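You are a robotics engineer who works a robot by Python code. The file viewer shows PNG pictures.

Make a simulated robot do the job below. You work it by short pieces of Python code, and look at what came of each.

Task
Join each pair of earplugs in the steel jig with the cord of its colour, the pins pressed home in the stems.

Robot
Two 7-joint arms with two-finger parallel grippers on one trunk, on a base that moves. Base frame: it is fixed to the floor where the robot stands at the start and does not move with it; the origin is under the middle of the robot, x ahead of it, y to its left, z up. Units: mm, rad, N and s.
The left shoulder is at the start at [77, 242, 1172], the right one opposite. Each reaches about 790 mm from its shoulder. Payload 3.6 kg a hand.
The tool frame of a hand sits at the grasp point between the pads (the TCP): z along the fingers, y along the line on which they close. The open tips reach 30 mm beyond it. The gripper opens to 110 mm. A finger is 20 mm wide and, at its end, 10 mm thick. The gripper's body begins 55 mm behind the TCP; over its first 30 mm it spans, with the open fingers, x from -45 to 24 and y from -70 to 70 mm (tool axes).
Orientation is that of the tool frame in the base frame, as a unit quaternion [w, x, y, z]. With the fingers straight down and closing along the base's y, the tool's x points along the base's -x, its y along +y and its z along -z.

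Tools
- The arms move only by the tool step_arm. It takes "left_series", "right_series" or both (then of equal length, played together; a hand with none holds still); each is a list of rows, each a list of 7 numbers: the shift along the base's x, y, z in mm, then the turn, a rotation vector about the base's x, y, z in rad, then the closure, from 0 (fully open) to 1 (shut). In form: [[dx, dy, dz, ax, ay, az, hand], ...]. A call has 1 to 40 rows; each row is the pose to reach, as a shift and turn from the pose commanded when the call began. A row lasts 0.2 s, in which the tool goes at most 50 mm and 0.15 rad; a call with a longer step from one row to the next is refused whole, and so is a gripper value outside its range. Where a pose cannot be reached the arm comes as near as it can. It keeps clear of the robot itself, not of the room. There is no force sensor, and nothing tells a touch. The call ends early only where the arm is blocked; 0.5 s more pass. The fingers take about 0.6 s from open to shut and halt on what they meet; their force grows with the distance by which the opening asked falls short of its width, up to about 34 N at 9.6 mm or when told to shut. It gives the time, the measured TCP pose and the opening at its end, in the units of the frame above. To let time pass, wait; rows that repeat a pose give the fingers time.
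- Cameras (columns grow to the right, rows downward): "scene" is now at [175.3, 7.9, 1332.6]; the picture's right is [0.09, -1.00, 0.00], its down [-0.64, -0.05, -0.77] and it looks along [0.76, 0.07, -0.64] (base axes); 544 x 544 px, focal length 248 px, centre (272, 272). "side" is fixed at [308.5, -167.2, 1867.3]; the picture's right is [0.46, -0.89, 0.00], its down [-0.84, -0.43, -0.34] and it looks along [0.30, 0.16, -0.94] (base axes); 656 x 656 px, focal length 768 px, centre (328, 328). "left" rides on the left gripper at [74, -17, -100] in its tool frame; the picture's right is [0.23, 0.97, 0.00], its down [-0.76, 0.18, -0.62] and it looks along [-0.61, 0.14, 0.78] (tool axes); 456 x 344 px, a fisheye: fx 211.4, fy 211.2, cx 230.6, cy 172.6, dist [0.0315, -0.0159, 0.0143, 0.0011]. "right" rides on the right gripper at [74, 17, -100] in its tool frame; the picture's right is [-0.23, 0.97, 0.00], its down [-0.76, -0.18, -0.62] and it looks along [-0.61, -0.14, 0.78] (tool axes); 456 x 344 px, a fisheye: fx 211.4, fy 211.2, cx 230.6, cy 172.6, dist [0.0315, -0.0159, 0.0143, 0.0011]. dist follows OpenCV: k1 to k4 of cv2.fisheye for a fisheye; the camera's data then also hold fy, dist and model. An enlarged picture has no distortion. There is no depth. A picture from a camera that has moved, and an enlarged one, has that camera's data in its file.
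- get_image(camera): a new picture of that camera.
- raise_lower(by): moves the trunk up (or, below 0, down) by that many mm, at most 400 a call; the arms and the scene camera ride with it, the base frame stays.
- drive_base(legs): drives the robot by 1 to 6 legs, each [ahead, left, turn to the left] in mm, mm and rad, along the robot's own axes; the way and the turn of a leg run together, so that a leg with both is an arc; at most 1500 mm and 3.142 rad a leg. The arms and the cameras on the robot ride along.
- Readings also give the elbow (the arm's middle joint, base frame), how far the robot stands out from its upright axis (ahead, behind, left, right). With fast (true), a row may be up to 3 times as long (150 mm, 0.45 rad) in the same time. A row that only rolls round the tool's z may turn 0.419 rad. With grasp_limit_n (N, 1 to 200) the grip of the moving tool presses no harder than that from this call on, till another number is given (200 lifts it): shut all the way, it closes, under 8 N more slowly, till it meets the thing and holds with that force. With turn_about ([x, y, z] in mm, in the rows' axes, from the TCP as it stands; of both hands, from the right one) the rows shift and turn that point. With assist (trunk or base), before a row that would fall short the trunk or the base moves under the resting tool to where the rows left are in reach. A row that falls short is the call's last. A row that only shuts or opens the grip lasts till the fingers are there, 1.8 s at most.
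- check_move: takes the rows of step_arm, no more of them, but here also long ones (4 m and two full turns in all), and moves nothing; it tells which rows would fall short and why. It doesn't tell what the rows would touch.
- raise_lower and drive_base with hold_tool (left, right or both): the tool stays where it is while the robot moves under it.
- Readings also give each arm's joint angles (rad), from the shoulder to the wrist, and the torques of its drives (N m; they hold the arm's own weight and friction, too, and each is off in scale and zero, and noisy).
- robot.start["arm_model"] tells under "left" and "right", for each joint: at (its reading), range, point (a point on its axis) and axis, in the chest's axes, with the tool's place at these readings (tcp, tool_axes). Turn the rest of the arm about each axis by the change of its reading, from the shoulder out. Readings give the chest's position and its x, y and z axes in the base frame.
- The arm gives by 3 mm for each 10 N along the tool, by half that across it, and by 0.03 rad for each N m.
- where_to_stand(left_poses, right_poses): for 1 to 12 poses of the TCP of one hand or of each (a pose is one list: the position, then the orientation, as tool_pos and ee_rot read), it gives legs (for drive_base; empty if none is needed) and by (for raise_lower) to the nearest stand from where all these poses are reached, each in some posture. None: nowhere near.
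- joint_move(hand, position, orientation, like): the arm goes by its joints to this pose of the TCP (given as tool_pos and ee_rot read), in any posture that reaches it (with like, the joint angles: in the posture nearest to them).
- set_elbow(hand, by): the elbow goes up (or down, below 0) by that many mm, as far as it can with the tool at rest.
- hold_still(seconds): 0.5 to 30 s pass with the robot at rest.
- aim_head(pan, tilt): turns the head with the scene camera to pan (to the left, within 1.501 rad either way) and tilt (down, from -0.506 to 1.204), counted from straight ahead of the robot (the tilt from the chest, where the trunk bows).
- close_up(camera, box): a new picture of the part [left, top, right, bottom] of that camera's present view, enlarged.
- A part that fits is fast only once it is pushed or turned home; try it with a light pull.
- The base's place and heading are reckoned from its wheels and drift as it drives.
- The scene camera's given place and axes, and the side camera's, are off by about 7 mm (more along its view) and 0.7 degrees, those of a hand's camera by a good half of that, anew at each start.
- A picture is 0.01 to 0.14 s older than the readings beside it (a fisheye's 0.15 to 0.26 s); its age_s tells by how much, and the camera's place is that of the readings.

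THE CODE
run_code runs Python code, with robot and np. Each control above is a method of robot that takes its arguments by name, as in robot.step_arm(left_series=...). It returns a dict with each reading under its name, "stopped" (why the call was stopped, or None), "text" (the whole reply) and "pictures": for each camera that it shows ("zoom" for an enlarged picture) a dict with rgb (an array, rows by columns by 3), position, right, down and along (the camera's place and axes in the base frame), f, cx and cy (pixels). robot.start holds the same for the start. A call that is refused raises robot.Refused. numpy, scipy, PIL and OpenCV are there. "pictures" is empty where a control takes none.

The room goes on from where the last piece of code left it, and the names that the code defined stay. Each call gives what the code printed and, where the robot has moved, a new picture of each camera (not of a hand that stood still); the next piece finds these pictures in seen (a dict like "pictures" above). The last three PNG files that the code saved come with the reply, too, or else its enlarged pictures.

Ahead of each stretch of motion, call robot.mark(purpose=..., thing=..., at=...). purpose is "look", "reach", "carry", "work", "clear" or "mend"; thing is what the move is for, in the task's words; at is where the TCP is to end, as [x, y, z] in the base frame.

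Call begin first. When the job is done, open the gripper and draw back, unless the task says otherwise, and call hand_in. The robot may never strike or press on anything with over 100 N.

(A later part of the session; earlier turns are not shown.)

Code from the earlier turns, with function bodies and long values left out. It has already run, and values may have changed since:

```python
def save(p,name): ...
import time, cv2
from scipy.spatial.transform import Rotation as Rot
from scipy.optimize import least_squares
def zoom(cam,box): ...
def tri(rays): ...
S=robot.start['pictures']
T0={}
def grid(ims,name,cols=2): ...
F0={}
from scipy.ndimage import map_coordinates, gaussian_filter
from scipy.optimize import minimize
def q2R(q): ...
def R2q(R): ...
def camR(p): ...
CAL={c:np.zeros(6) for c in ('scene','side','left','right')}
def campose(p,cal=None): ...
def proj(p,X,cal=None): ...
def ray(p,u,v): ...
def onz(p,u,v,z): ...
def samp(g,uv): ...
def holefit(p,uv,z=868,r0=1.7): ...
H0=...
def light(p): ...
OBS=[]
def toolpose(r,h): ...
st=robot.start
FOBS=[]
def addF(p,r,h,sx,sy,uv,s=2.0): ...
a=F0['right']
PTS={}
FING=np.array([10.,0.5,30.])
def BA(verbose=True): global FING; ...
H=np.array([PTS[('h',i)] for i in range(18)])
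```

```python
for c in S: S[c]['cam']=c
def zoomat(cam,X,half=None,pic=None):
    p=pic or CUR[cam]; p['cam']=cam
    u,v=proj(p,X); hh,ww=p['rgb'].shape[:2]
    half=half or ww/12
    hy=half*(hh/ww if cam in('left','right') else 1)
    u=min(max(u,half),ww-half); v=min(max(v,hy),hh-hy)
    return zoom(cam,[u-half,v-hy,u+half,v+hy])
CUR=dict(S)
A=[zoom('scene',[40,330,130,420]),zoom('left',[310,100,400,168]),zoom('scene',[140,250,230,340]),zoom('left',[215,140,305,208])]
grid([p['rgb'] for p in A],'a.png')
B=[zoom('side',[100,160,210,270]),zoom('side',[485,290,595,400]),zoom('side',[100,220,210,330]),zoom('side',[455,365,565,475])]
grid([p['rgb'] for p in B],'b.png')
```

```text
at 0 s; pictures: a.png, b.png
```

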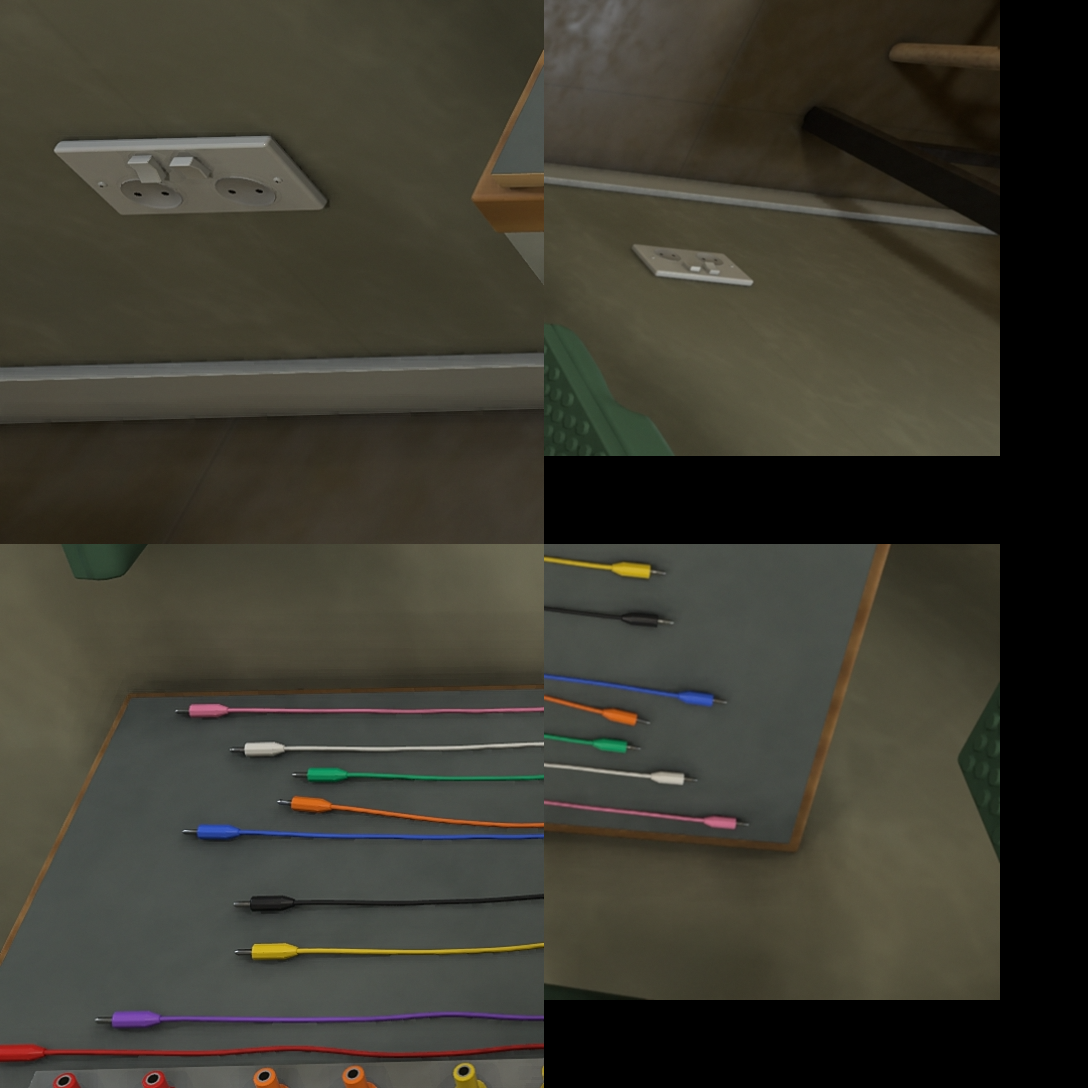

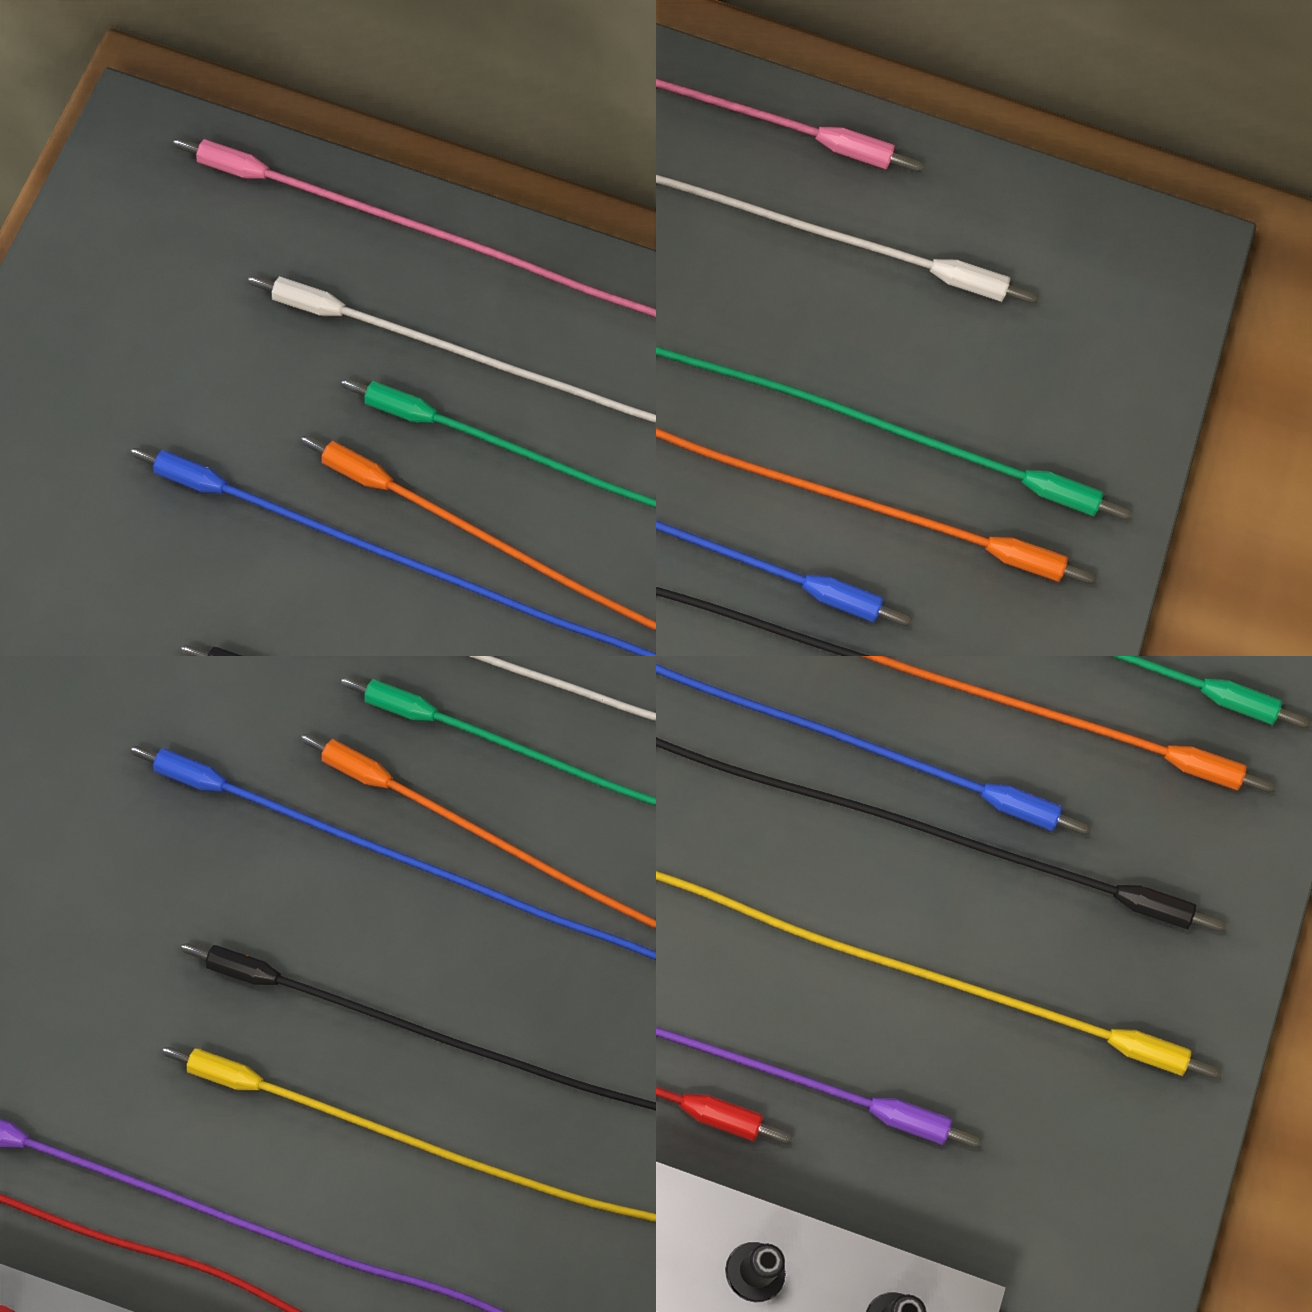

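```python
from scipy.spatial import ConvexHull
U=(H[0]-H[-1]);U[2]=0;U/=np.linalg.norm(U); N=np.array([U[1],-U[0],0]); print('U',U.round(4).tolist(),'N',N)
def jig(X): X=np.asarray(X); return np.stack([(X-H[0])@N,X@U,X[...,2]],-1)
print('socket',[jig(tri([ray(A[0],*a),ray(A[1],*b)])[0]) for a,b in (((56,150),(750-544,286)),((268,143),(657-544,275)),((325,208),(632-544,247)))])
print('skirting foot',jig(onz(A[0],10,423,0)),jig(onz(A[0],530,408,0)))
print('table corner',jig(tri([ray(A[2],127,693-544),ray(A[3],798-544,851-544),ray(B[0],108,31)])[0]))
print('mat corner',jig(tri([ray(A[2],132,697-544),ray(A[3],787-544,843-544),ray(B[0],106,68)])[0]))
def basis(d):
    a=np.cross(d,[0,0,1.]) if abs(d[2])<.9 else np.cross(d,[1.,0,0]); a/=np.linalg.norm(a); return a,np.cross(d,a)
DIM=dict(r=3.3,L1=13.,L2=19.,rc=1.4,rp=1.4,Lp=7.)
def ring(C,d,r,n=20):
    a,b=basis(d); t=np.linspace(0,2*np.pi,n,endpoint=False); return C+r*(np.outer(np.cos(t),a)+np.outer(np.sin(t),b))
def sleevepts(F,d,D=None):
    D=D or DIM
    return np.vstack([ring(F,d,D['r']),ring(F-d*D['L1'],d,D['r']),ring(F-d*D['L2'],d,D['rc'])])
def outline(uv,n=90):
    h=uv[ConvexHull(uv).vertices]; h=np.vstack([h,h[:1]]); L=np.r_[0,np.cumsum(np.linalg.norm(np.diff(h,axis=0),axis=1))]
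    return h,L
def edge_samples(uv,step=1.5):
    h,L=outline(uv); P=[];Nn=[];W=[]
    for a,b in zip(h[:-1],h[1:]):
        l=np.linalg.norm(b-a)
        if l<1e-6: continue
        k=1 if l<5 else 12
        t=(np.arange(k)+.5)/k; P.append(a+np.outer(t,b-a)); Nn.append(np.tile([(b-a)[1]/l,-(b-a)[0]/l],(k,1))); W.append(np.full(k,l/k))
    return np.vstack(P),np.vstack(Nn),np.concatenate(W)
def likeness(p,F,d):
    im=p['rgb'].astype(float)
    a,_=basis(d)
    ins=proj(p,np.array([F-d*s+a*w for s in (3,6,9,12) for w in(-1.5,0,1.5)])); out=proj(p,np.array([F-d*s+a*w for s in (0,5,10,15) for w in(-9,9)]))
    ci=np.median([samp(im[...,k],ins) for k in range(3)],1); co=np.median([samp(im[...,k],out) for k in range(3)],1)
    ch=ci-ci.mean()
    if np.linalg.norm(ch)>25:
        c=(im-im.mean(2,keepdims=True))@(ch/np.linalg.norm(ch))/(im.mean(2)+25); ref=np.linalg.norm(ch)/(ci.mean()+25)
        g=np.clip(c/ref,0,.9)/.9
    else:
        g=np.clip((im.mean(2)-co.mean())/(ci.mean()-co.mean()),0,.8)/.8
    return gaussian_filter(g,.7)
def fit_sleeve(pics,F,d,freeD=False,fixz=None):
    yaw=np.arctan2(d[1],d[0]); G=[likeness(p,F,d) for p in pics]
    def un(x):
        D=dict(DIM)
        if freeD: D['r']+=x[4];D['L1']+=x[5];D['L2']+=x[6]
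        Fx=F+x[:3]
        if fixz is not None: Fx[2]=fixz
        return Fx,np.array([np.cos(yaw+x[3]/12),np.sin(yaw+x[3]/12),0]),D
    def f(x,e):
        Fx,dx,D=un(x); M=sleevepts(Fx,dx,D); s=0
        for p,g in zip(pics,G):
            P,Nn,W=edge_samples(proj(p,M)); k=e*p['f']/np.linalg.norm(Fx-p['position'])
            s+=((samp(g,P-Nn*k)-samp(g,P+Nn*k))*W).sum()/W.sum()
        return -s/len(pics)
    x=np.zeros(7 if freeD else 4)
    for e in (1.5,.6,.35):
        s=minimize(f,x,args=(e,),method='Nelder-Mead',options=dict(initial_simplex=np.vstack([x,x+np.eye(len(x))*e]),xatol=.02,fatol=1e-3)); x=s.x
    return (*un(x),-s.fun)
COL=['red','orange','yellow','green','blue','purple','pink','white','black']
ini={('pink','left'):(B[0],(201,150),(266,173)),('white','left'):(B[0],(276,288),(343,310)),('green','left'):(B[0],(369,392),(435,416)),('orange','left'):(B[0],(327,452),(389,484)),('blue','left'):(B[0],(158,461),(223,487)),
('black','left'):(B[2],(210,300),(278,323)),('yellow','left'):(B[2],(191,405),(260,428)),('purple','left'):(T0['side'][0],(225,103),(292,127)),('red','left'):(T0['side'][0],(46,103),(115,127)),
('pink','right'):(B[1],(235,156),(162,132)),('white','right'):(B[1],(351,289),(276,265)),('green','right'):(B[1],(443,503),(369,476)),('orange','right'):(B[1],(408,569),(332,543)),('blue','right'):(B[1],(223,609),(149,582)),
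('black','right'):(B[3],(537,261),(460,235)),('yellow','right'):(B[3],(531,406),(453,380)),('purple','right'):(B[3],(293,475),(215,448)),('red','right'):(B[3],(103,472),(26,445))}
Fr=tri([ray(T0['side'][0],46,103),ray(T0['scene'][0],26,328)]);print(Fr)
zs=Fr[0][2]
SL={};PIC={}
for k,(p,a,b) in ini.items():
    F=onz(p,*a,zs);d=F-onz(p,*b,zs);d/=np.linalg.norm(d)
    pics=[p,zoomat('scene',F),zoomat(k[1],F)]
    if k in(('pink','right'),):pics=[p,pics[2]]
    PIC[k]=pics
    F2,d2,D,s=fit_sleeve(pics,F,d,True); SL[k]=(F2,d2)
    print(k,F2,jig(F2),round(np.degrees(np.arctan2(d2[1],d2[0])),1),[round(D[q],2) for q in('r','L1','L2')],round(s,2))
```

```text
U [-0.1182, 0.993, 0.0] N [0.99 0.12 0.  ]
socket [array([279.17, 925.86, 378.43]), array([274.32, 773.82, 386.72]), array([267.78, 765.2 , 311.93])]
skirting foot [ 257.81 1171.88    0.  ] [258.1  732.16   0.  ]
table corner [266.77 322.89 819.69]
mat corner [251.16 312.18 830.75]
(array([505.54, 357.85, 834.82]), [np.float64(0.23582566116667888), np.float64(0.2358256611666496)])
('pink', 'left') [708.73 364.57 833.09] [237.07 278.28 833.09] 96.6 [np.float64(3.44), np.float64(13.47), np.float64(19.29)] 0.46
('white', 'left') [683.6  326.37 833.89] [207.59 243.32 833.89] 97.0 [np.float64(2.96), np.float64(12.92), np.float64(17.7)] 0.55
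('green', 'left') [669.29 290.54 833.33] [189.15 209.43 833.33] 94.8 [np.float64(3.21), np.float64(13.2), np.float64(18.21)] 0.47
('orange', 'left') [650.34 291.23 833.4 ] [170.42 212.36 833.4 ] 87.8 [np.float64(3.3), np.float64(13.4), np.float64(18.69)] 0.46
('blue', 'left') [628.93 327.07 833.62] [153.39 250.47 833.62] 94.0 [np.float64(3.28), np.float64(13.18), np.float64(18.6)] 0.5
('black', 'left') [588.55 287.09 833.41] [108.57 215.54 833.41] 97.7 [np.float64(4.1), np.float64(12.17), np.float64(21.85)] 0.3
('yellow', 'left') [563.79 276.93 834.02] [ 82.78 208.38 834.02] 96.7 [np.float64(3.35), np.float64(13.4), np.float64(18.74)] 0.45
('purple', 'left') [525.4  319.11 834.11] [ 49.65 254.8  834.11] 96.6 [np.float64(3.27), np.float64(13.23), np.float64(18.33)] 0.55
('red', 'left') [506.04 357.22 834.11] [ 34.92 294.93 834.11] 96.7 [np.float64(3.17), np.float64(12.94), np.float64(18.05)] 0.51
('pink', 'right') [ 781.61 -245.    833.61] [ 237.41 -335.63  833.61] -83.1 [np.float64(3.43), np.float64(13.26), np.float64(19.26)] 0.53
('white', 'right') [ 762.7  -281.75  834.12] [ 214.29 -369.89  834.12] -82.5 [np.float64(2.92), np.float64(13.03), np.float64(17.76)] 0.57
('green', 'right') [ 723.38 -320.79  833.48] [ 170.63 -404.01  833.48] -84.9 [np.float64(3.18), np.float64(13.1), np.float64(18.25)] 0.47
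('orange', 'right') [ 704.82 -319.25  833.55] [ 152.38 -400.29  833.55] -83.3 [np.float64(3.3), np.float64(13.21), np.float64(18.53)] 0.45
('blue', 'right') [ 676.09 -284.63  833.7 ] [ 127.94 -362.52  833.7 ] -85.7 [np.float64(3.27), np.float64(13.16), np.float64(18.45)] 0.53
('black', 'right') [ 668.35 -320.91  833.1 ] [ 115.98 -397.63  833.1 ] -82.1 [np.float64(3.82), np.float64(12.33), np.float64(20.43)] 0.33
('yellow', 'right') [ 636.24 -332.53  833.94] [  82.72 -405.37  833.94] -83.2 [np.float64(3.37), np.float64(13.29), np.float64(18.76)] 0.44
('purple', 'right') [ 596.81 -290.05  834.02] [  48.58 -358.53  834.02] -83.3 [np.float64(3.31), np.float64(13.18), np.float64(18.45)] 0.56
('red', 'right') [ 578.14 -251.55  833.9 ] [  34.6 -318.1  833.9] -83.3 [np.float64(3.23), np.float64(13.19), np.float64(18.23)] 0.53
at 0 s; pictures: 076_zoom.png, 077_zoom.png, 078_zoom.png
```

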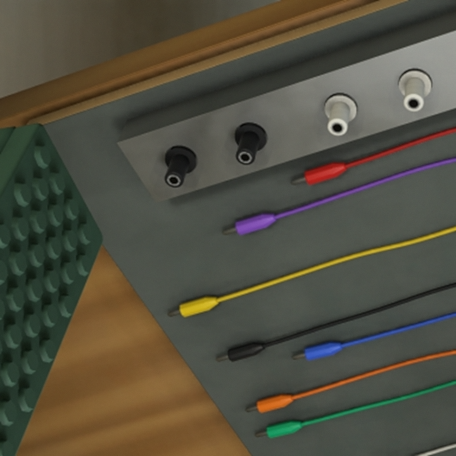

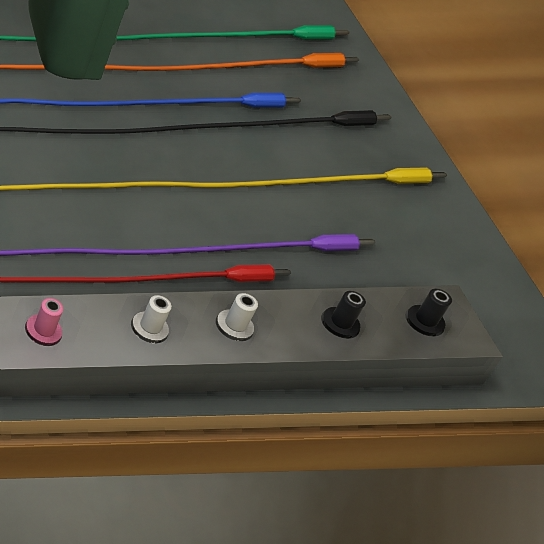

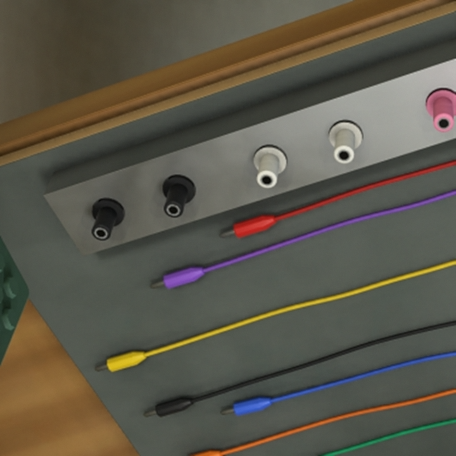

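```python
t=T0
# jig corners (top)
print('jig back-left top',jig(tri([ray(t['scene'][0],66,347),ray(t['side'][0],91,187),ray(t['left'][3],367,323)])[0]))
print('jig front-left top',jig(tri([ray(t['scene'][0],35,420),ray(t['left'][3],386,240)])[0]))
print('jig front-right top',jig(tri([ray(t['scene'][3],465,374),ray(t['side'][3],638,560),ray(t['right'][0],7,274)])[0]))
for uv in ((100,461),(100,470),(100,484),(100,524)): print('front edge',jig(onz(t['scene'][0],*uv,830)),jig(onz(t['scene'][0],*uv,820)))
print('mat front right',jig(tri([ray(t['left'][0],37,181),ray(F0['right'][0],272,147)])[0]))
Z=np.array([0,0,1.])
def graspR(d,al=0):
    d=np.array([d[0],d[1],0]);d/=np.linalg.norm(d)
    z=d*np.sin(al)-Z*np.cos(al); x=d*np.cos(al)+Z*np.sin(al); return np.array([x,np.cross(z,x),z]).T
def insR(psi,al=0):
    f=N*np.cos(psi)+U*np.sin(psi)
    z=f*np.cos(al)-Z*np.sin(al); x=-f*np.sin(al)-Z*np.cos(al); return np.array([x,np.cross(z,x),z]).T
def gpose(k,al=0):
    F,d=SL[k];R=graspR(d,al); return R,F-d*12-R@[0,0,27.5]
def ipose(i,psi,al=0):
    R=insR(psi,al); return R,H[i]+Z*12-R@[0,0,27.5]
def P7(Rt): return [float(a) for a in Rt[1]]+R2q(Rt[0])
for al in (0,.6):
    print('alpha',al)
    for ci,c in enumerate(COL):
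        r=robot.where_to_stand(left_poses=[P7(gpose((c,'left'),al)),P7(ipose(2*ci,-.6,al))],right_poses=[P7(gpose((c,'right'),al)),P7(ipose(2*ci+1,.6,al))])
        print(c,r['text'])
grid([zoom('scene',[0,0,180,180])['rgb'],zoom('scene',[364,40,544,220])['rgb'],zoom('side',[200,380,420,600])['rgb'],zoom('side',[0,190,150,340])['rgb']],'a.png')
```

```text
jig back-left top [ 15.58 269.2  848.13]
jig front-left top [-16.14 268.55 849.18]
jig front-right top [ -15.8  -377.54  848.35]
front edge [-21.11 249.68 830.  ] [-14.92 254.99 820.  ]
front edge [-24.74 248.43 830.  ] [-18.62 253.71 820.  ]
front edge [-30.32 246.51 830.  ] [-24.31 251.75 820.  ]
front edge [-45.78 241.18 830.  ] [-40.08 246.32 820.  ]
mat front right [ -29.88 -405.74  840.77]
alpha 0
red legs: []
by: -100.0
orange legs: [[75.0, -75.0, 0.0]]
by: -100.0
yellow legs: [[150.0, 0.0, 0.0]]
by: 0.0
green legs: [[150.0, -75.0, 0.0]]
by: 0.0
blue legs: [[150.0, 0.0, 0.0]]
by: 0.0
purple legs: []
by: -100.0
pink legs: [[150.0, 75.0, 0.0]]
by: 0.0
white legs: [[150.0, 0.0, 0.0]]
by: 0.0
black legs: [[75.0, 0.0, 0.0]]
by: -100.0
alpha 0.6
red legs: []
by: -100.0
orange legs: [[150.0, -75.0, 0.0]]
by: 0.0
yellow legs: [[75.0, 0.0, 0.0]]
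by: 0.0
green legs: [[225.0, -300.0, 0.0], [0.0, 0.0, 0.524]]
by: -100.0
blue legs: [[150.0, 300.0, 0.0], [0.0, 0.0, -0.262]]
by: -100.0
purple legs: []
by: -100.0
pink legs: [[150.0, 150.0, 0.0], [0.0, 0.0, -0.262]]
by: -100.0
white legs: [[150.0, 0.0, 0.0]]
by: 0.0
black legs: [[75.0, 0.0, 0.0]]
by: -100.0
at 0 s; pictures: scene, side, a.png
```

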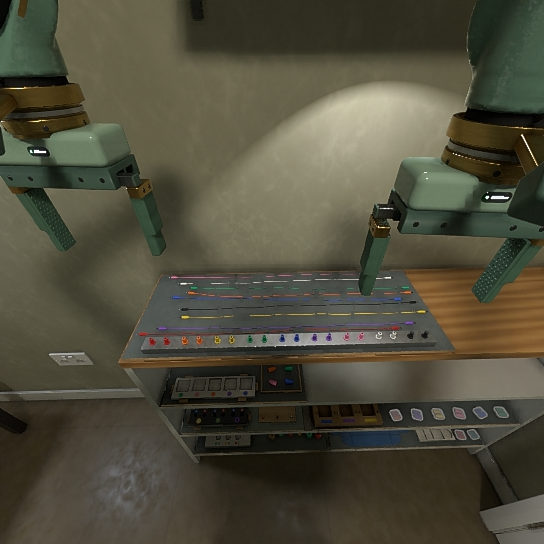

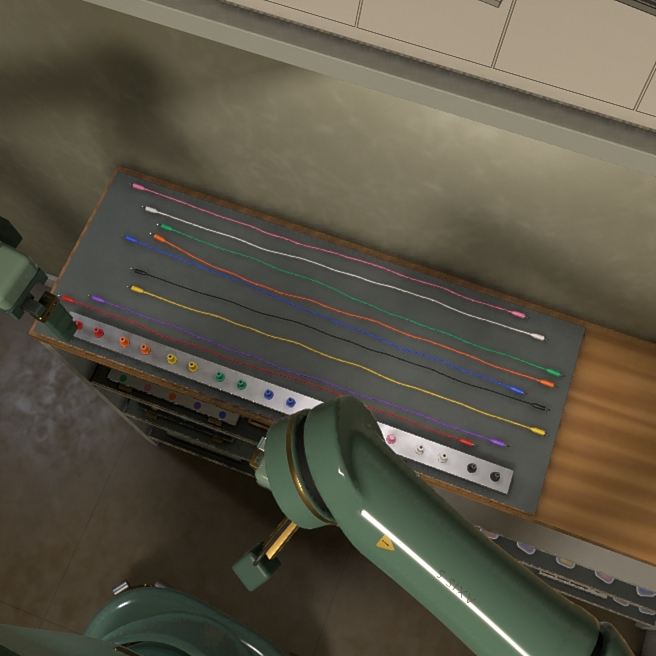

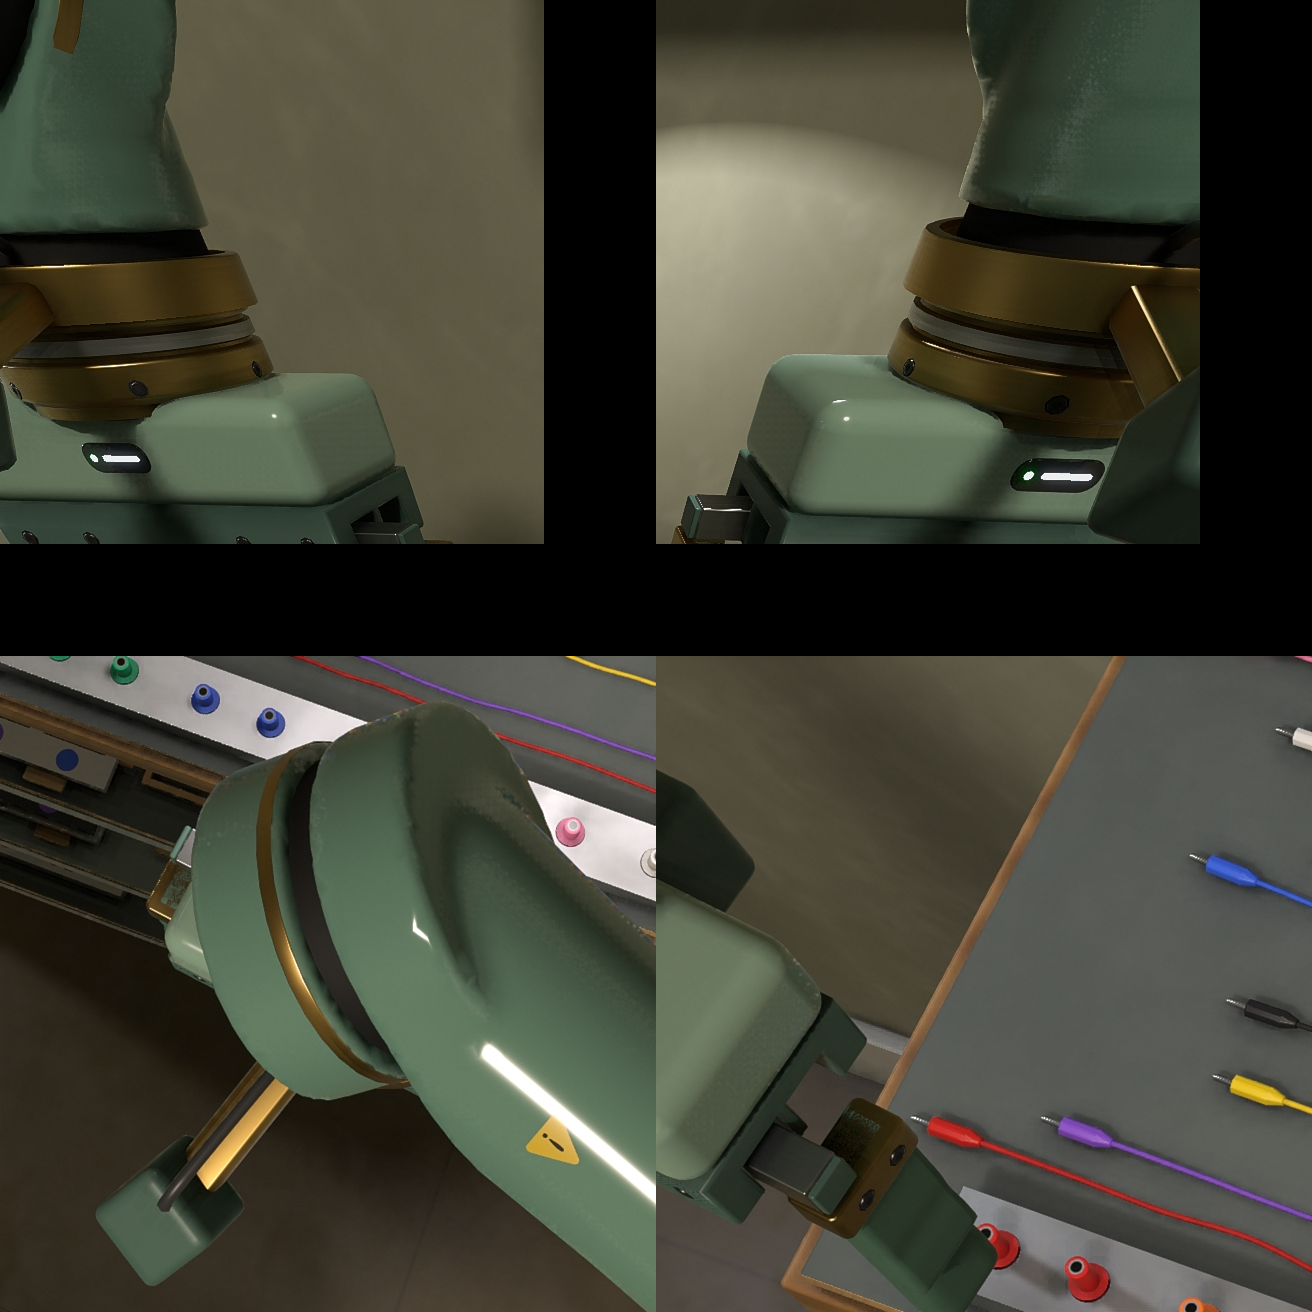

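```python
AM=robot.start['arm_model']
def FK(h,q,full=False):
    m=AM[h]; R=np.eye(3); t=np.zeros(3); ax=[];pt=[]
    for i in range(7):
        a=np.array(m['axis'][i]);a=a/np.linalg.norm(a);p=np.array(m['point'][i])
        ax.append(R@a);pt.append(R@p+t)
        Ri=Rot.from_rotvec(a*(q[i]-m['at'][i])).as_matrix()
        t=R@(p-Ri@p)+t; R=R@Ri
    T=R@np.array(m['tcp'])+t; RT=R@np.array(m['tool_axes']).T
    if full: return RT,T,np.array(ax),np.array(pt)
    return RT,T
def chest(r): return np.array(r['chest axes']).T,np.array(r['chest position'],float)
def IK(h,R,t,ch,q0,qref=None,it=60):
    Rc,tc=ch; R=Rc.T@R; t=Rc.T@(t-tc); q=np.array(q0,float); rg=np.array(AM[h]['range'])
    mid=rg.mean(1); hw=(rg[:,1]-rg[:,0])/2
    for _ in range(it):
        Rq,tq,ax,pt=FK(h,q,True)
        e=np.r_[(t-tq)/200,Rot.from_matrix(R@Rq.T).as_rotvec()]
        J=np.vstack([np.cross(ax,tq-pt).T/200,ax.T])
        Ji=J.T@np.linalg.inv(J@J.T+1e-3*np.eye(6))
        g=-((q-mid)/hw)**5*.3
        dq=Ji@e+(np.eye(7)-Ji@J)@g
        dq*=min(1,.3/np.abs(dq).max()); q=np.clip(q+dq,rg[:,0],rg[:,1])
    Rq,tq,ax,pt=FK(h,q,True)
    return q,np.linalg.norm(t-tq),np.linalg.norm(Rot.from_matrix(R@Rq.T).as_rotvec()),Rc@pt[3]+tc
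rng=np.random.default_rng(0)
Rc,tc=chest(st)
Ry=Rot.from_rotvec([0,0,.118]).as_matrix()
def virt(n,u,dz): # base squared to the jig, at jig coords n,u
    o=N*(H[0]@N+n)+U*u; return Ry@Rc,o+Ry@(tc-[-4,-.6,0])+[0,0,dz]
ch=virt(-440,-54,-100)
for h,sg in(('left',-1),('right',1)):
  for name,P in (('grasp red',gpose(('red',h))),('grasp green',gpose(('green',h))),('ins 0',ipose(0,sg*.6)),('ins 8',ipose(8,sg*.6)),('ins17',ipose(17,sg*.6))):
    sols=[]
    for k in range(14):
        rg=np.array(AM[h]['range']);q0=rng.uniform(rg[:,0],rg[:,1]); q0[:4]=[1.2,.6,-.8,1.5]+rng.normal(0,.3,4)
        q,e,er,el=IK(h,*P,ch,q0,it=120)
        if e<2 and er<.02 and not any(np.abs(q-s[0]).max()<.6 for s in sols): sols.append((q,el))
    for q,el in sols: print(h,name,q,jig(el))
```

```text
left grasp red [ 1.79  1.12 -1.71  1.86 -2.13  1.78  1.76] [-196.16  455.45 1077.76]
left grasp red [ 1.61  1.12 -1.49  1.86  2.12 -1.9  -0.22] [-197.35  455.7  1055.6 ]
left grasp green [ 1.58  0.51 -1.34  1.05  2.05 -2.01 -0.42] [ -75.2   315.37 1035.92]
left grasp green [ 1.81  0.51 -1.81  1.05 -1.93  1.71  1.54] [ -73.21  315.24 1087.26]
left grasp green [ 1.22  0.19 -0.32  1.05  2.35  2.78  0.52] [-77.42 238.75 944.83]
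left ins 0 [-0.5   0.81  0.34  2.21 -0.88  0.41  1.51] [-464.33  420.77  890.99]
left ins 0 [ 0.39  1.65 -1.08  2.21  1.1   0.85 -0.43] [-345.36  500.89 1074.75]
left ins 0 [-0.61  1.02  0.3   2.21 -0.05  0.3   0.81] [-448.14  457.77  940.36]
left ins 0 [-0.21  0.28  0.54  2.21  1.99 -1.09 -0.76] [-442.1   287.8   787.14]
left ins 8 [ 0.33  0.58 -0.97  2.35 -0.42 -0.78  1.21] [-296.81  339.82  805.44]
left ins 8 [ 0.01  0.3  -0.62  2.35  0.01 -0.58  0.42] [-380.54  263.42  768.95]
left ins 8 [ 0.91  0.73 -1.58  2.35  2.01  1.19 -1.94] [-187.66  373.96  887.48]
left ins 8 [-0.25 -0.25 -0.29  2.35 -2.7   0.8   2.04] [-454.07  103.14  785.96]
left ins17 [ 0.74 -0.36 -1.43  1.39 -0.57 -1.13  1.62] [-200.15   52.27  838.79]
left ins17 [ 0.82 -0.35 -1.5   1.39  1.99  1.21 -2.1 ] [-183.46   54.25  849.86]
right grasp red [ 1.81  0.93 -1.74  1.91 -2.1   1.75  2.01] [-149.   -527.51 1083.87]
right grasp red [ 1.67  0.93 -1.56  1.91  2.12 -1.87  0.01] [-150.34 -528.69 1060.27]
right grasp green [ 1.6  -0.35  1.39  1.12  1.08  2.    0.18] [ -58.32 -216.12 1037.36]
right grasp green [ 1.81  0.71 -1.8   1.12 -1.97  1.73  1.47] [-103.71 -476.24 1085.87]
right grasp green [-1.14  2.51  0.94  1.12  2.42 -1.5  -0.76] [ -99.6  -462.12 1126.84]
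right grasp green [ 1.57  0.7  -1.34  1.12  2.07 -2.   -0.48] [-105.68 -476.25 1037.9 ]
right grasp green [ 1.51 -0.33  1.23  1.12 -0.53 -2.13 -1.54] [ -60.14 -221.36 1016.47]
right ins 0 [ 0.75 -0.35 -1.44  1.39 -0.56 -1.14  1.62] [-199.41 -161.06  838.95]
right ins 0 [ 0.82 -0.34 -1.5   1.39  1.99  1.21 -2.1 ] [-183.43 -162.87  849.65]
right ins 8 [ 0.36  0.47 -1.02  2.3  -0.42 -0.83  1.17] [-287.75 -415.84  792.01]
right ins 8 [ 0.07  0.25 -0.73  2.3  -0.14 -0.62  0.54] [-364.72 -353.29  764.43]
right ins 8 [ 0.93  0.61 -1.6   2.3   2.01  1.26 -2.  ] [-169.95 -450.16  876.35]
right ins17 [ 0.33  1.65 -1.03  2.21  1.09  0.85 -0.43] [-344.76 -608.53 1075.84]
right ins17 [-0.46  0.74  0.36  2.2  -1.06  0.48  1.64] [-466.99 -513.17  874.26]
right ins17 [-0.7   1.15  0.3   2.21 -2.49 -0.36 -2.66] [-431.96 -583.52  972.42]
right ins17 [-0.21  0.28  0.54  2.21  2.   -1.09 -0.77] [-442.03 -396.09  787.34]
at 0 s; pictures: none, as the robot has not moved
```

```python
CMD={h:list(toolpose(st,h)) for h in('left','right')}
def row(h,R,t,g,C=None):
    R0,t0=(C or CMD)[h]; return [float(a) for a in np.r_[t-t0,Rot.from_matrix(R@R0.T).as_rotvec(),g]]
def vshift(P,n,u,th=0.118):
    # pose as it would look if the base stood squared at (n,u)
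    o=N*(H[0]@N+n)+U*u; Rz=Rot.from_rotvec([0,0,-th-.004]).as_matrix()
    return Rz@P[0],Rz@(P[1]-o)+[-4,-.6,0]
def up(P,dz): return P[0],P[1]+Z*dz
for n,u in((-510,-20),(-440,-54)):
  for c in ('red','purple','black','green'):
    ci=COL.index(c);h='left'
    g=gpose((c,h));i=ipose(2*ci,-.6)
    seq=[up(g,60),g,up(g,100),up(i,90),i,up(i,90),up(g,100),g]
    r=robot.check_move(left_series=[row(h,*vshift(P,n,u),0) for P in seq])
    print(n,u,c,r['text'])
print(r.keys())
```

```text
-510 -20 red every row is in reach
-510 -20 purple every row is in reach
-510 -20 black left hand would fall short: row 5 (row 5: joint 2 at its end (1 is at the shoulder); short by 22.0 mm and 0.0 rad; another posture of the arm reaches the last pose; with assist the robot looks for a place from which the rows are in reach)
-510 -20 green left hand would fall short: row 1, 2, 3, 7, 8 (row 1: the arm is stretched; short by 23.0 mm and 0.105 rad; the last pose is in reach with the trunk moved by -150.0 mm; with assist the robot looks for a place from which the rows are in reach)
-440 -54 red left hand would fall short: row 4, 5, 6, 7 (row 4: joint 3, 5 at its end (1 is at the shoulder); short by 9.0 mm and 0.332 rad; another posture of the arm reaches the last pose; with assist the robot looks for a place from which the rows are in reach)
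-440 -54 purple every row is in reach
-440 -54 black every row is in reach
-440 -54 green every row is in reach
dict_keys(['stopped', 'text', 'every row is in reach', 'pictures'])
at 0 s; pictures: scene, side
```

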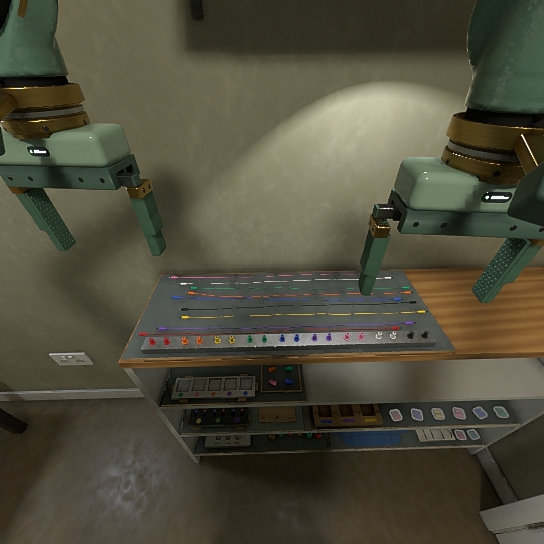

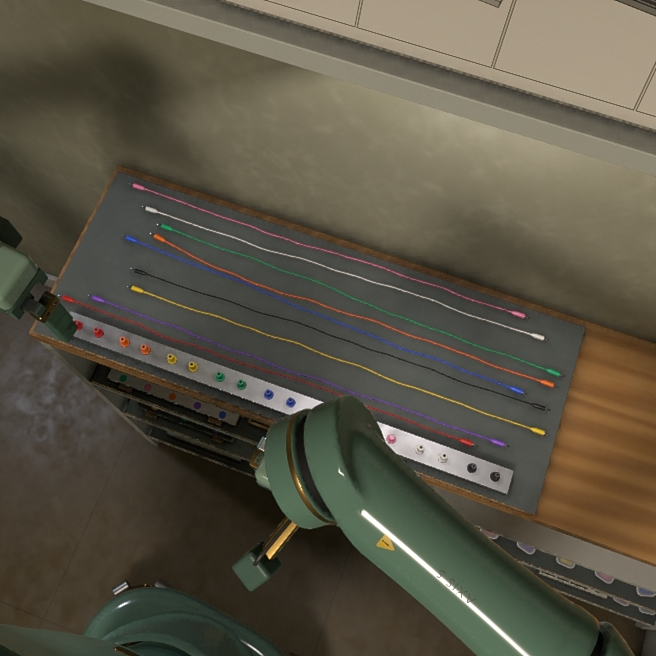

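```python
import re
def short(r):
    t=r['text']
    if t.startswith('every'): return 'ok'
    m=re.search(r'row ([\d, ]+) \(row \d+: ([^;(]*)[^;]*; short by ([^;)]*)',t)
    return (m.group(1)+'|'+m.group(2)[:22]+'|'+m.group(3).replace(' mm and','').replace(' rad','')) if m else t[:150]
t0=time.time()
for n in(-500,-470,-440,-410):
  for psi in (.6,):
    out=[]
    for c in COL:
        ci=COL.index(c);h='left'
        g=gpose((c,h));i=ipose(2*ci,-psi)
        seq=[up(g,40),g,up(g,60),up(i,60),i,up(i,60),up(g,60),g]
        r=robot.check_move(left_series=[row(h,*vshift(P,n,-54),0) for P in seq])
        out.append(c+':'+short(r))
    print(n,psi,out)
print(time.time()-t0)
```

```text
-500 0.6 ['red:ok', 'orange:ok', 'yellow:ok', 'green:1, 2, 3, 7, 8|the arm is stretched|13.0 0.052', 'blue:ok', 'purple:ok', 'pink:1, 2, 3, 4, 7, 8|the arm is stretched|78.0 0.279', 'white:1, 2, 3, 7, 8|the arm is stretched|38.0 0.14', 'black:ok']
-470 0.6 ['red:ok', 'orange:ok', 'yellow:ok', 'green:ok', 'blue:ok', 'purple:ok', 'pink:1, 2, 3, 7, 8|the arm is stretched|42.0 0.157', 'white:2, 4, 8|the arm is stretched|31.0 0.0', 'black:ok']
-440 0.6 ['red:4, 5, 6, 7|joint 5 at its end |19.0 0.576', 'orange:ok', 'yellow:ok', 'green:ok', 'blue:ok', 'purple:ok', 'pink:1, 2, 3, 8|the arm is stretched|5.0 0.017', 'white:ok', 'black:ok']
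-410 0.6 ['red:4, 5, 6, 7|joint 3, 5 at its end |13.0 0.401', 'orange:ok', 'yellow:ok', 'green:ok', 'blue:ok', 'purple:ok', 'pink:ok', 'white:ok', 'black:ok']
20.246073961257935
at 0 s; pictures: scene, side
```

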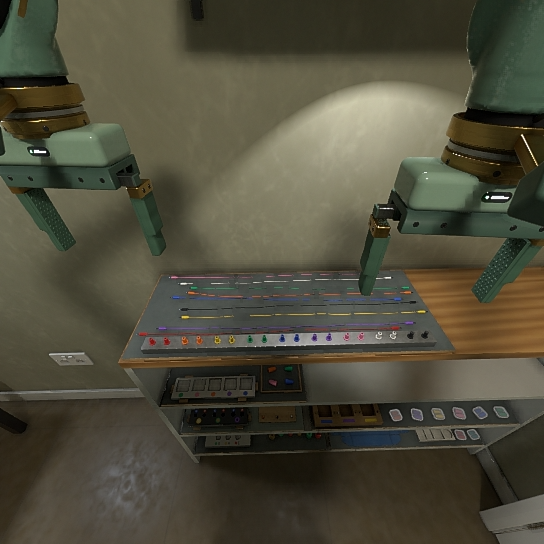

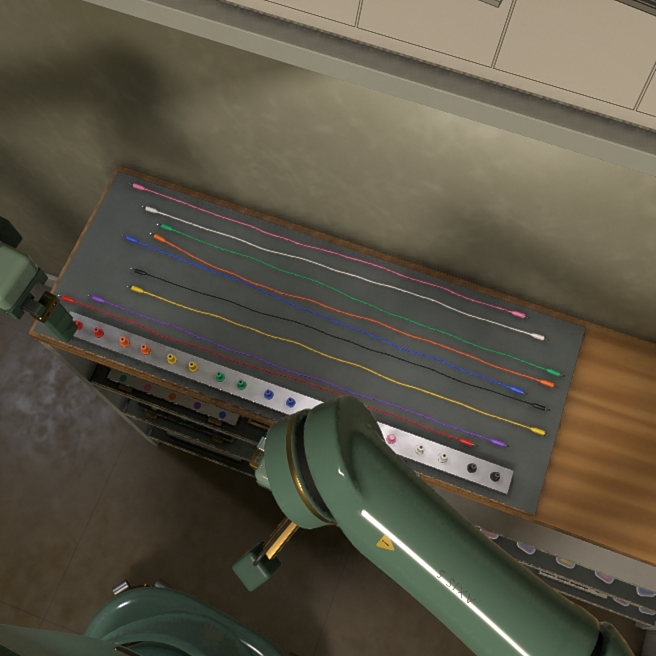

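```python
def rotz(a): return Rot.from_rotvec([0,0,a]).as_matrix()
for n in(-490,-460,-420):
    out=[]
    for c in COL:
        ci=COL.index(c);h='right'
        g=gpose((c,h));i=ipose(2*ci+1,.6)
        seq=[up(g,40),g,up(g,60),up(i,60),i,up(i,60),up(g,60),g]
        R0,t0=CMD[h]; P1=vshift(seq[0],n,-54)
        pre=[row(h,rotz(-a*4.7)@R0,t0+(P1[1]-t0)*a,0) for a in(.25,.5,.75)]
        r=robot.check_move(right_series=pre+[row(h,*vshift(P,n,-54),0) for P in seq])
        out.append(c+':'+short(r))
    print(n,out)
```

```text
-490 ['red:3, 4, 5, 6, 7, 8, 9, 10, 11|joint 7 at its end |35.0 2.269', 'orange:3, 4, 5, 6, 7, 8, 9, 10, 11|joint 7 at its end |52.0 2.601', 'yellow:3, 4, 5, 6, 7, 8, 9, 10, 11|joint 7 at its end |46.0 2.496', 'green:3, 4, 5, 6, 7, 8, 9, 10, 11|joint 7 at its end |55.0 2.635', 'blue:3, 4, 5, 6, 7, 8, 9, 10, 11|joint 7 at its end |47.0 2.513', 'purple:3, 4, 5, 6, 7, 8, 9, 10, 11|joint 7 at its end |39.0 2.339', 'pink:3, 4, 5, 6, 7, 10, 11|joint 7 at its end |59.0 2.723', 'white:3, 4, 5, 6, 7, 10, 11|joint 7 at its end |58.0 2.705', 'black:3, 4, 5, 6, 7, 10, 11|joint 7 at its end |48.0 2.548']
-460 ['red:3, 4, 5, 6, 7, 8, 9, 10, 11|joint 7 at its end |32.0 2.217', 'orange:3, 4, 5, 6, 7, 8, 9, 10, 11|joint 7 at its end |50.0 2.548', 'yellow:3, 4, 5, 6, 7, 8, 9, 10, 11|joint 7 at its end |44.0 2.443', 'green:3, 4, 5, 6, 7, 8, 9, 10, 11|joint 7 at its end |52.0 2.601', 'blue:3, 4, 5, 6, 7, 8, 9, 10, 11|joint 7 at its end |44.0 2.461', 'purple:3, 4, 5, 6, 7, 8, 9, 10, 11|joint 7 at its end |37.0 2.304', 'pink:3, 4, 5, 6, 7, 10, 11|joint 7 at its end |55.0 2.635', 'white:3, 4, 5, 6, 7, 10, 11|joint 7 at its end |54.0 2.618', 'black:3, 4, 5, 6, 7, 10, 11|joint 7 at its end |46.0 2.478']
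-420 ['red:3, 4, 5, 6, 7, 8, 9, 10, 11|joint 7 at its end |31.0 2.147', 'orange:3, 4, 5, 6, 7, 8, 9, 10, 11|joint 7 at its end |46.0 2.478', 'yellow:3, 4, 5, 6, 7, 8, 9, 10, 11|joint 7 at its end |41.0 2.374', 'green:3, 4, 5, 6, 7, 8, 9, 10, 11|joint 7 at its end |48.0 2.531', 'blue:3, 4, 5, 6, 7, 8, 9, 10, 11|joint 7 at its end |40.0 2.391', 'purple:3, 4, 5, 6, 7, 8, 9, 10, 11|joint 7 at its end |34.0 2.234', 'pink:3, 4, 5, 6, 7, 10, 11|joint 7 at its end |49.0 2.548', 'white:3, 4, 5, 6, 7, 10, 11|joint 7 at its end |50.0 2.531', 'black:3, 4, 5, 6, 7, 8, 9, 10, 11|joint 7 at its end |42.0 2.426']
at 0 s; pictures: scene, side
```

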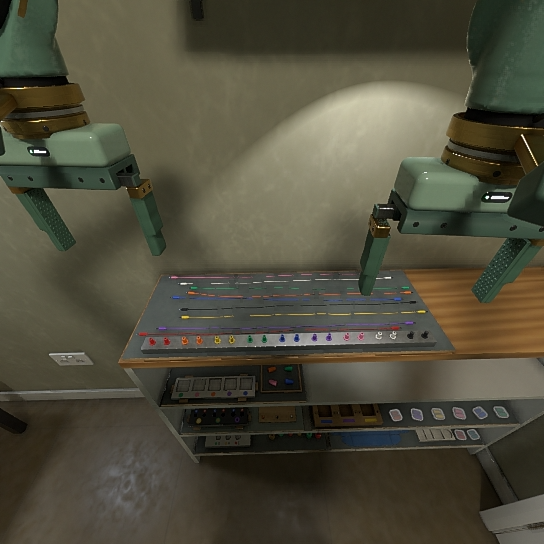

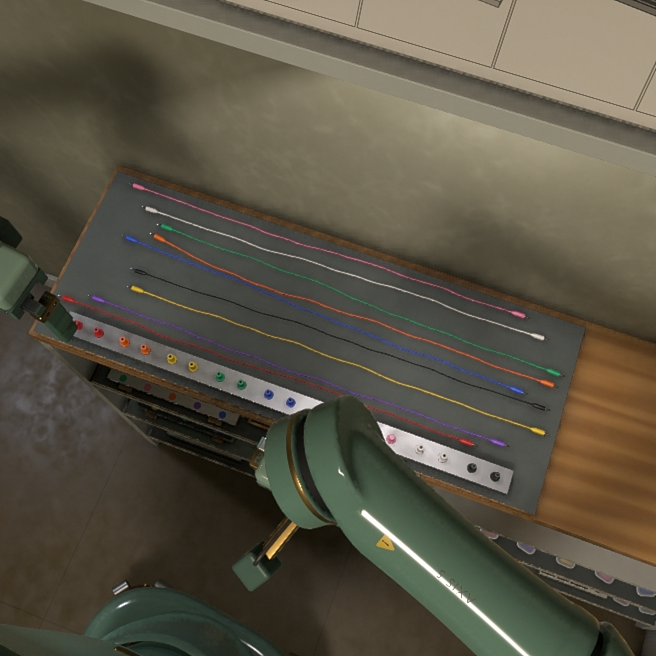

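```python
def unwrap(rows):
    prev=np.zeros(3);out=[]
    for r in rows:
        v=np.array(r[3:6]);a=np.linalg.norm(v)
        if a>1e-6:
            alt=v/a*(a-2*np.pi)
            if np.linalg.norm(alt-prev)<np.linalg.norm(v-prev): v=alt
        prev=v;out.append(r[:3]+[float(x) for x in v]+r[6:])
    return out
def slerp(Pa,Pb,s): return Rot.from_rotvec(Rot.from_matrix(Pb[0]@Pa[0].T).as_rotvec()*s).as_matrix()@Pa[0],Pa[1]+(Pb[1]-Pa[1])*s
for n in(-490,-420):
    out=[]
    for c in COL:
        ci=COL.index(c);h='right'
        g=gpose((c,h));i=ipose(2*ci+1,.6)
        mid=[slerp(up(g,60),up(i,60),s) for s in(.25,.5,.75)]
        seq=[up(g,40),g,up(g,60)]+mid+[up(i,60),i,up(i,60)]+mid[::-1]+[up(g,60),g]
        R0,t0=CMD[h]; P1=vshift(seq[0],n,-54)
        pre=[row(h,rotz(-a*4.7)@R0,t0+(P1[1]-t0)*a,0) for a in(.25,.5,.75)]
        r=robot.check_move(right_series=unwrap(pre+[row(h,*vshift(P,n,-54),0) for P in seq]))
        out.append(c+':'+short(r))
    print(n,out)
qa=np.array(st['right_joint angles']);qb=np.array([1.67,.93,-1.56,1.91,2.12,-1.87,0.01])
ch=virt(-490,-54,0)
qb,e,er,el=IK('right',*up(gpose(('red','right')),100),ch,qb);print(qb,e)
for s in np.linspace(0,1,9): print(jig(ch[0]@FK('right',qa+(qb-qa)*s)[1]+ch[1]))
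```

```text
-490 ['red:9, 10, 11, 12, 13, 14|joint 5, 7 at its end |104.0 1.239', 'orange:9, 10, 11, 12, 13, 14|joint 5, 7 at its end |51.0 0.489', 'yellow:9, 10, 11, 12, 13, 14|joint 5 at its end |32.0 0.332', 'green:10, 11, 12, 13|the arm would meet the|33.0 0.332', 'blue:ok', 'purple:ok', 'pink:4, 5, 6, 7, 16, 17|the arm is stretched|59.0 0.611', 'white:4, 5, 6, 7, 16, 17|the arm is stretched|34.0 0.367', 'black:ok']
-420 ['red:8, 9, 10, 11, 12, 13, 14, 15|joint 5, 7 at its end |18.0 0.175', 'orange:9, 10, 11, 12, 13, 14|joint 5, 7 at its end |88.0 0.942', 'yellow:9, 10, 11, 12, 13, 14|joint 5, 7 at its end |66.0 0.785', 'green:9, 10, 11, 12, 13, 14|joint 5 at its end |18.0 0.175', 'blue:ok', 'purple:ok', 'pink:ok', 'white:ok', 'black:ok']
[ 1.65  0.82 -1.53  1.68  2.13 -1.9  -0.1 ] 0.010799446128705458
[ -95.8  -184.07 1159.56]
[-110.68 -111.21 1167.73]
[ -97.23  -51.88 1218.14]
[ -32.42  -33.83 1274.61]
[  66.42  -65.97 1285.11]
[ 148.44 -132.57 1225.09]
[ 167.64 -205.42 1118.69]
[ 118.05 -263.99 1018.22]
[  34.66 -306.1   961.37]
at 0 s; pictures: scene, side
```

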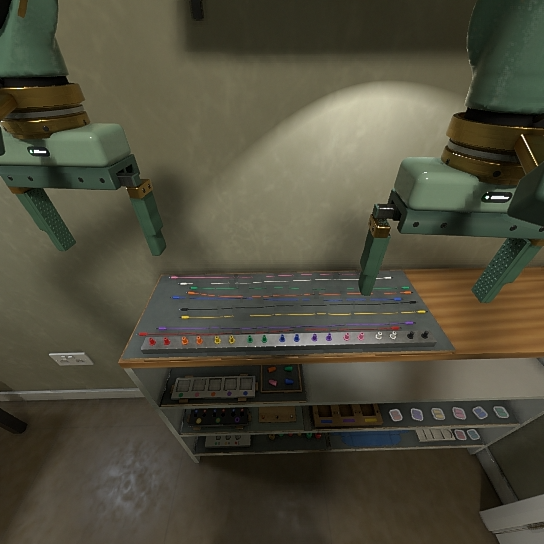

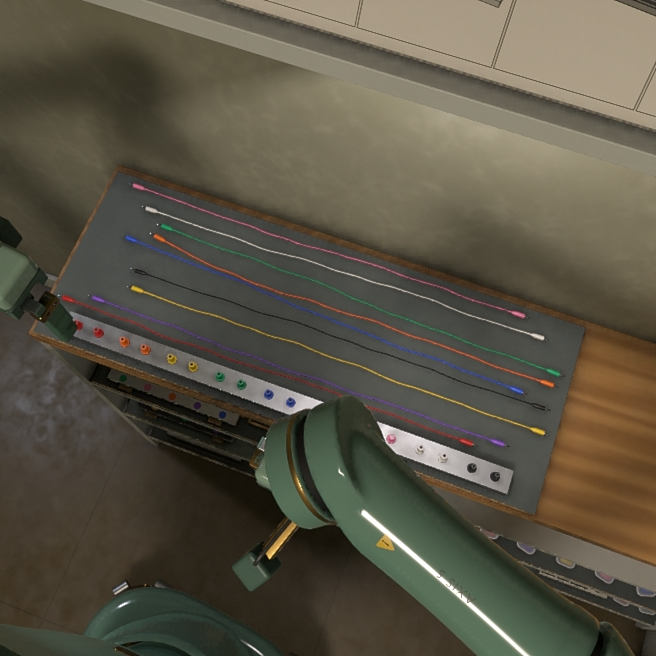

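```python
def J2W(n,u,z): return N*(H[0]@N+n)+U*u+Z*z
def brief(r):
    for k in('stopped','time','left_tool_pos','left_ee_rot','left_width','right_tool_pos','right_ee_rot','right_width','left_joint angles','right_joint angles','left_elbow','right_elbow','robot x, y, heading','chest position'):
        if k in r: print(k,r[k],end='; ')
    print()
g=gpose(('red','right'))
robot.mark(purpose='reach',thing='red cord, both ends',at=[float(a) for a in g[1]])
o=J2W(-480,-54,0)-[-4,-.6,0]; th=.122
d=rotz(-(th/2-.004))@o
r=robot.drive_base(legs=[[float(d[0]),float(d[1]),th]]); brief(r)
ch=chest(r); P=(g[0],J2W(0,-306,990))
qa=np.array(r['right_joint angles'])
qb,e,er,el=IK('right',*P,ch,qb);print(qb,e)
for s in np.linspace(0,1,9): print(jig(ch[0]@FK('right',qa+(qb-qa)*s)[1]+ch[1]))
r=robot.joint_move(hand='right',position=P7(P)[:3],orientation=P7(P)[3:],like=[float(a) for a in qb]); print(r['text']); LAST=r
```

```text
stopped None; time 1.2; left_tool_pos [426.2, 234.7, 1176.4]; left_ee_rot [0.002, -0.062, 0.998, 0.0]; left_width 110.0; right_tool_pos [442.3, -129.2, 1159.0]; right_ee_rot [0.0, -0.062, 0.998, 0.0]; right_width 110.0; left_joint angles [2.32, 0.885, -1.658, 1.918, 2.848, -2.236, 1.868]; right_joint angles [2.342, 0.635, -1.686, 1.988, -1.663, 1.963, -2.45]; left_elbow [240.7, 443.8, 1292.6]; right_elbow [386.7, -415.6, 1322.4]; robot x, y, heading [40.9, -45.8, 0.125]; chest position [96.5, -41.4, 1176.1]; 
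[ 1.76  0.93 -1.59  1.89  2.21 -1.91  0.01] 0.013706288084722079
[ -86.03 -180.93 1160.59]
[-108.72 -112.06 1167.84]
[-104.33  -55.01 1217.78]
[ -48.53  -36.16 1274.97]
[  42.77  -64.55 1287.97]
[ 119.45 -126.7  1232.45]
[ 135.32 -197.56 1132.32]
[  83.91 -258.4  1039.23]
[  -0.01 -305.98  989.98]
time: 6.1
left_tool_pos: [427.5, 234.1, 1175.8]
left_ee_rot: [0.001, -0.061, 0.998, 0.001]
left_width: 110.0
left_joint angles: [2.32, 0.885, -1.658, 1.918, 2.85, -2.238, 1.869]
left_joint torques: [12.69, -2.35, 7.96, -1.21, 0.15, 0.07, -0.07]
left_elbow: [247.1, 444.1, 1290.1]
right_tool_pos: [542.0, -244.1, 989.6]
right_ee_rot: [-0.001, 0.746, -0.665, 0.0]
right_width: 110.0
right_joint angles: [1.77, 0.932, -1.593, 1.897, 2.213, -1.913, 0.019]
right_joint torques: [14.94, -0.51, 6.34, -0.42, -0.03, -0.06, 0.03]
right_elbow: [384.3, -486.1, 1178.9]
trunk travel left (down, up): [-288.0, 475.0]
robot x, y, heading: [40.8, -45.7, 0.123]
stands out: [545.0, 312.0, 531.0, 540.0]
chest position: [97.5, -41.3, 1173.8]
chest axes: [[0.9798, 0.121, -0.1595], [-0.1226, 0.9925, 0.0001], [0.1583, 0.0195, 0.9872]]
head pan, tilt: [0.086, 0.698]
at 6 s; pictures: scene, right, left, side
```

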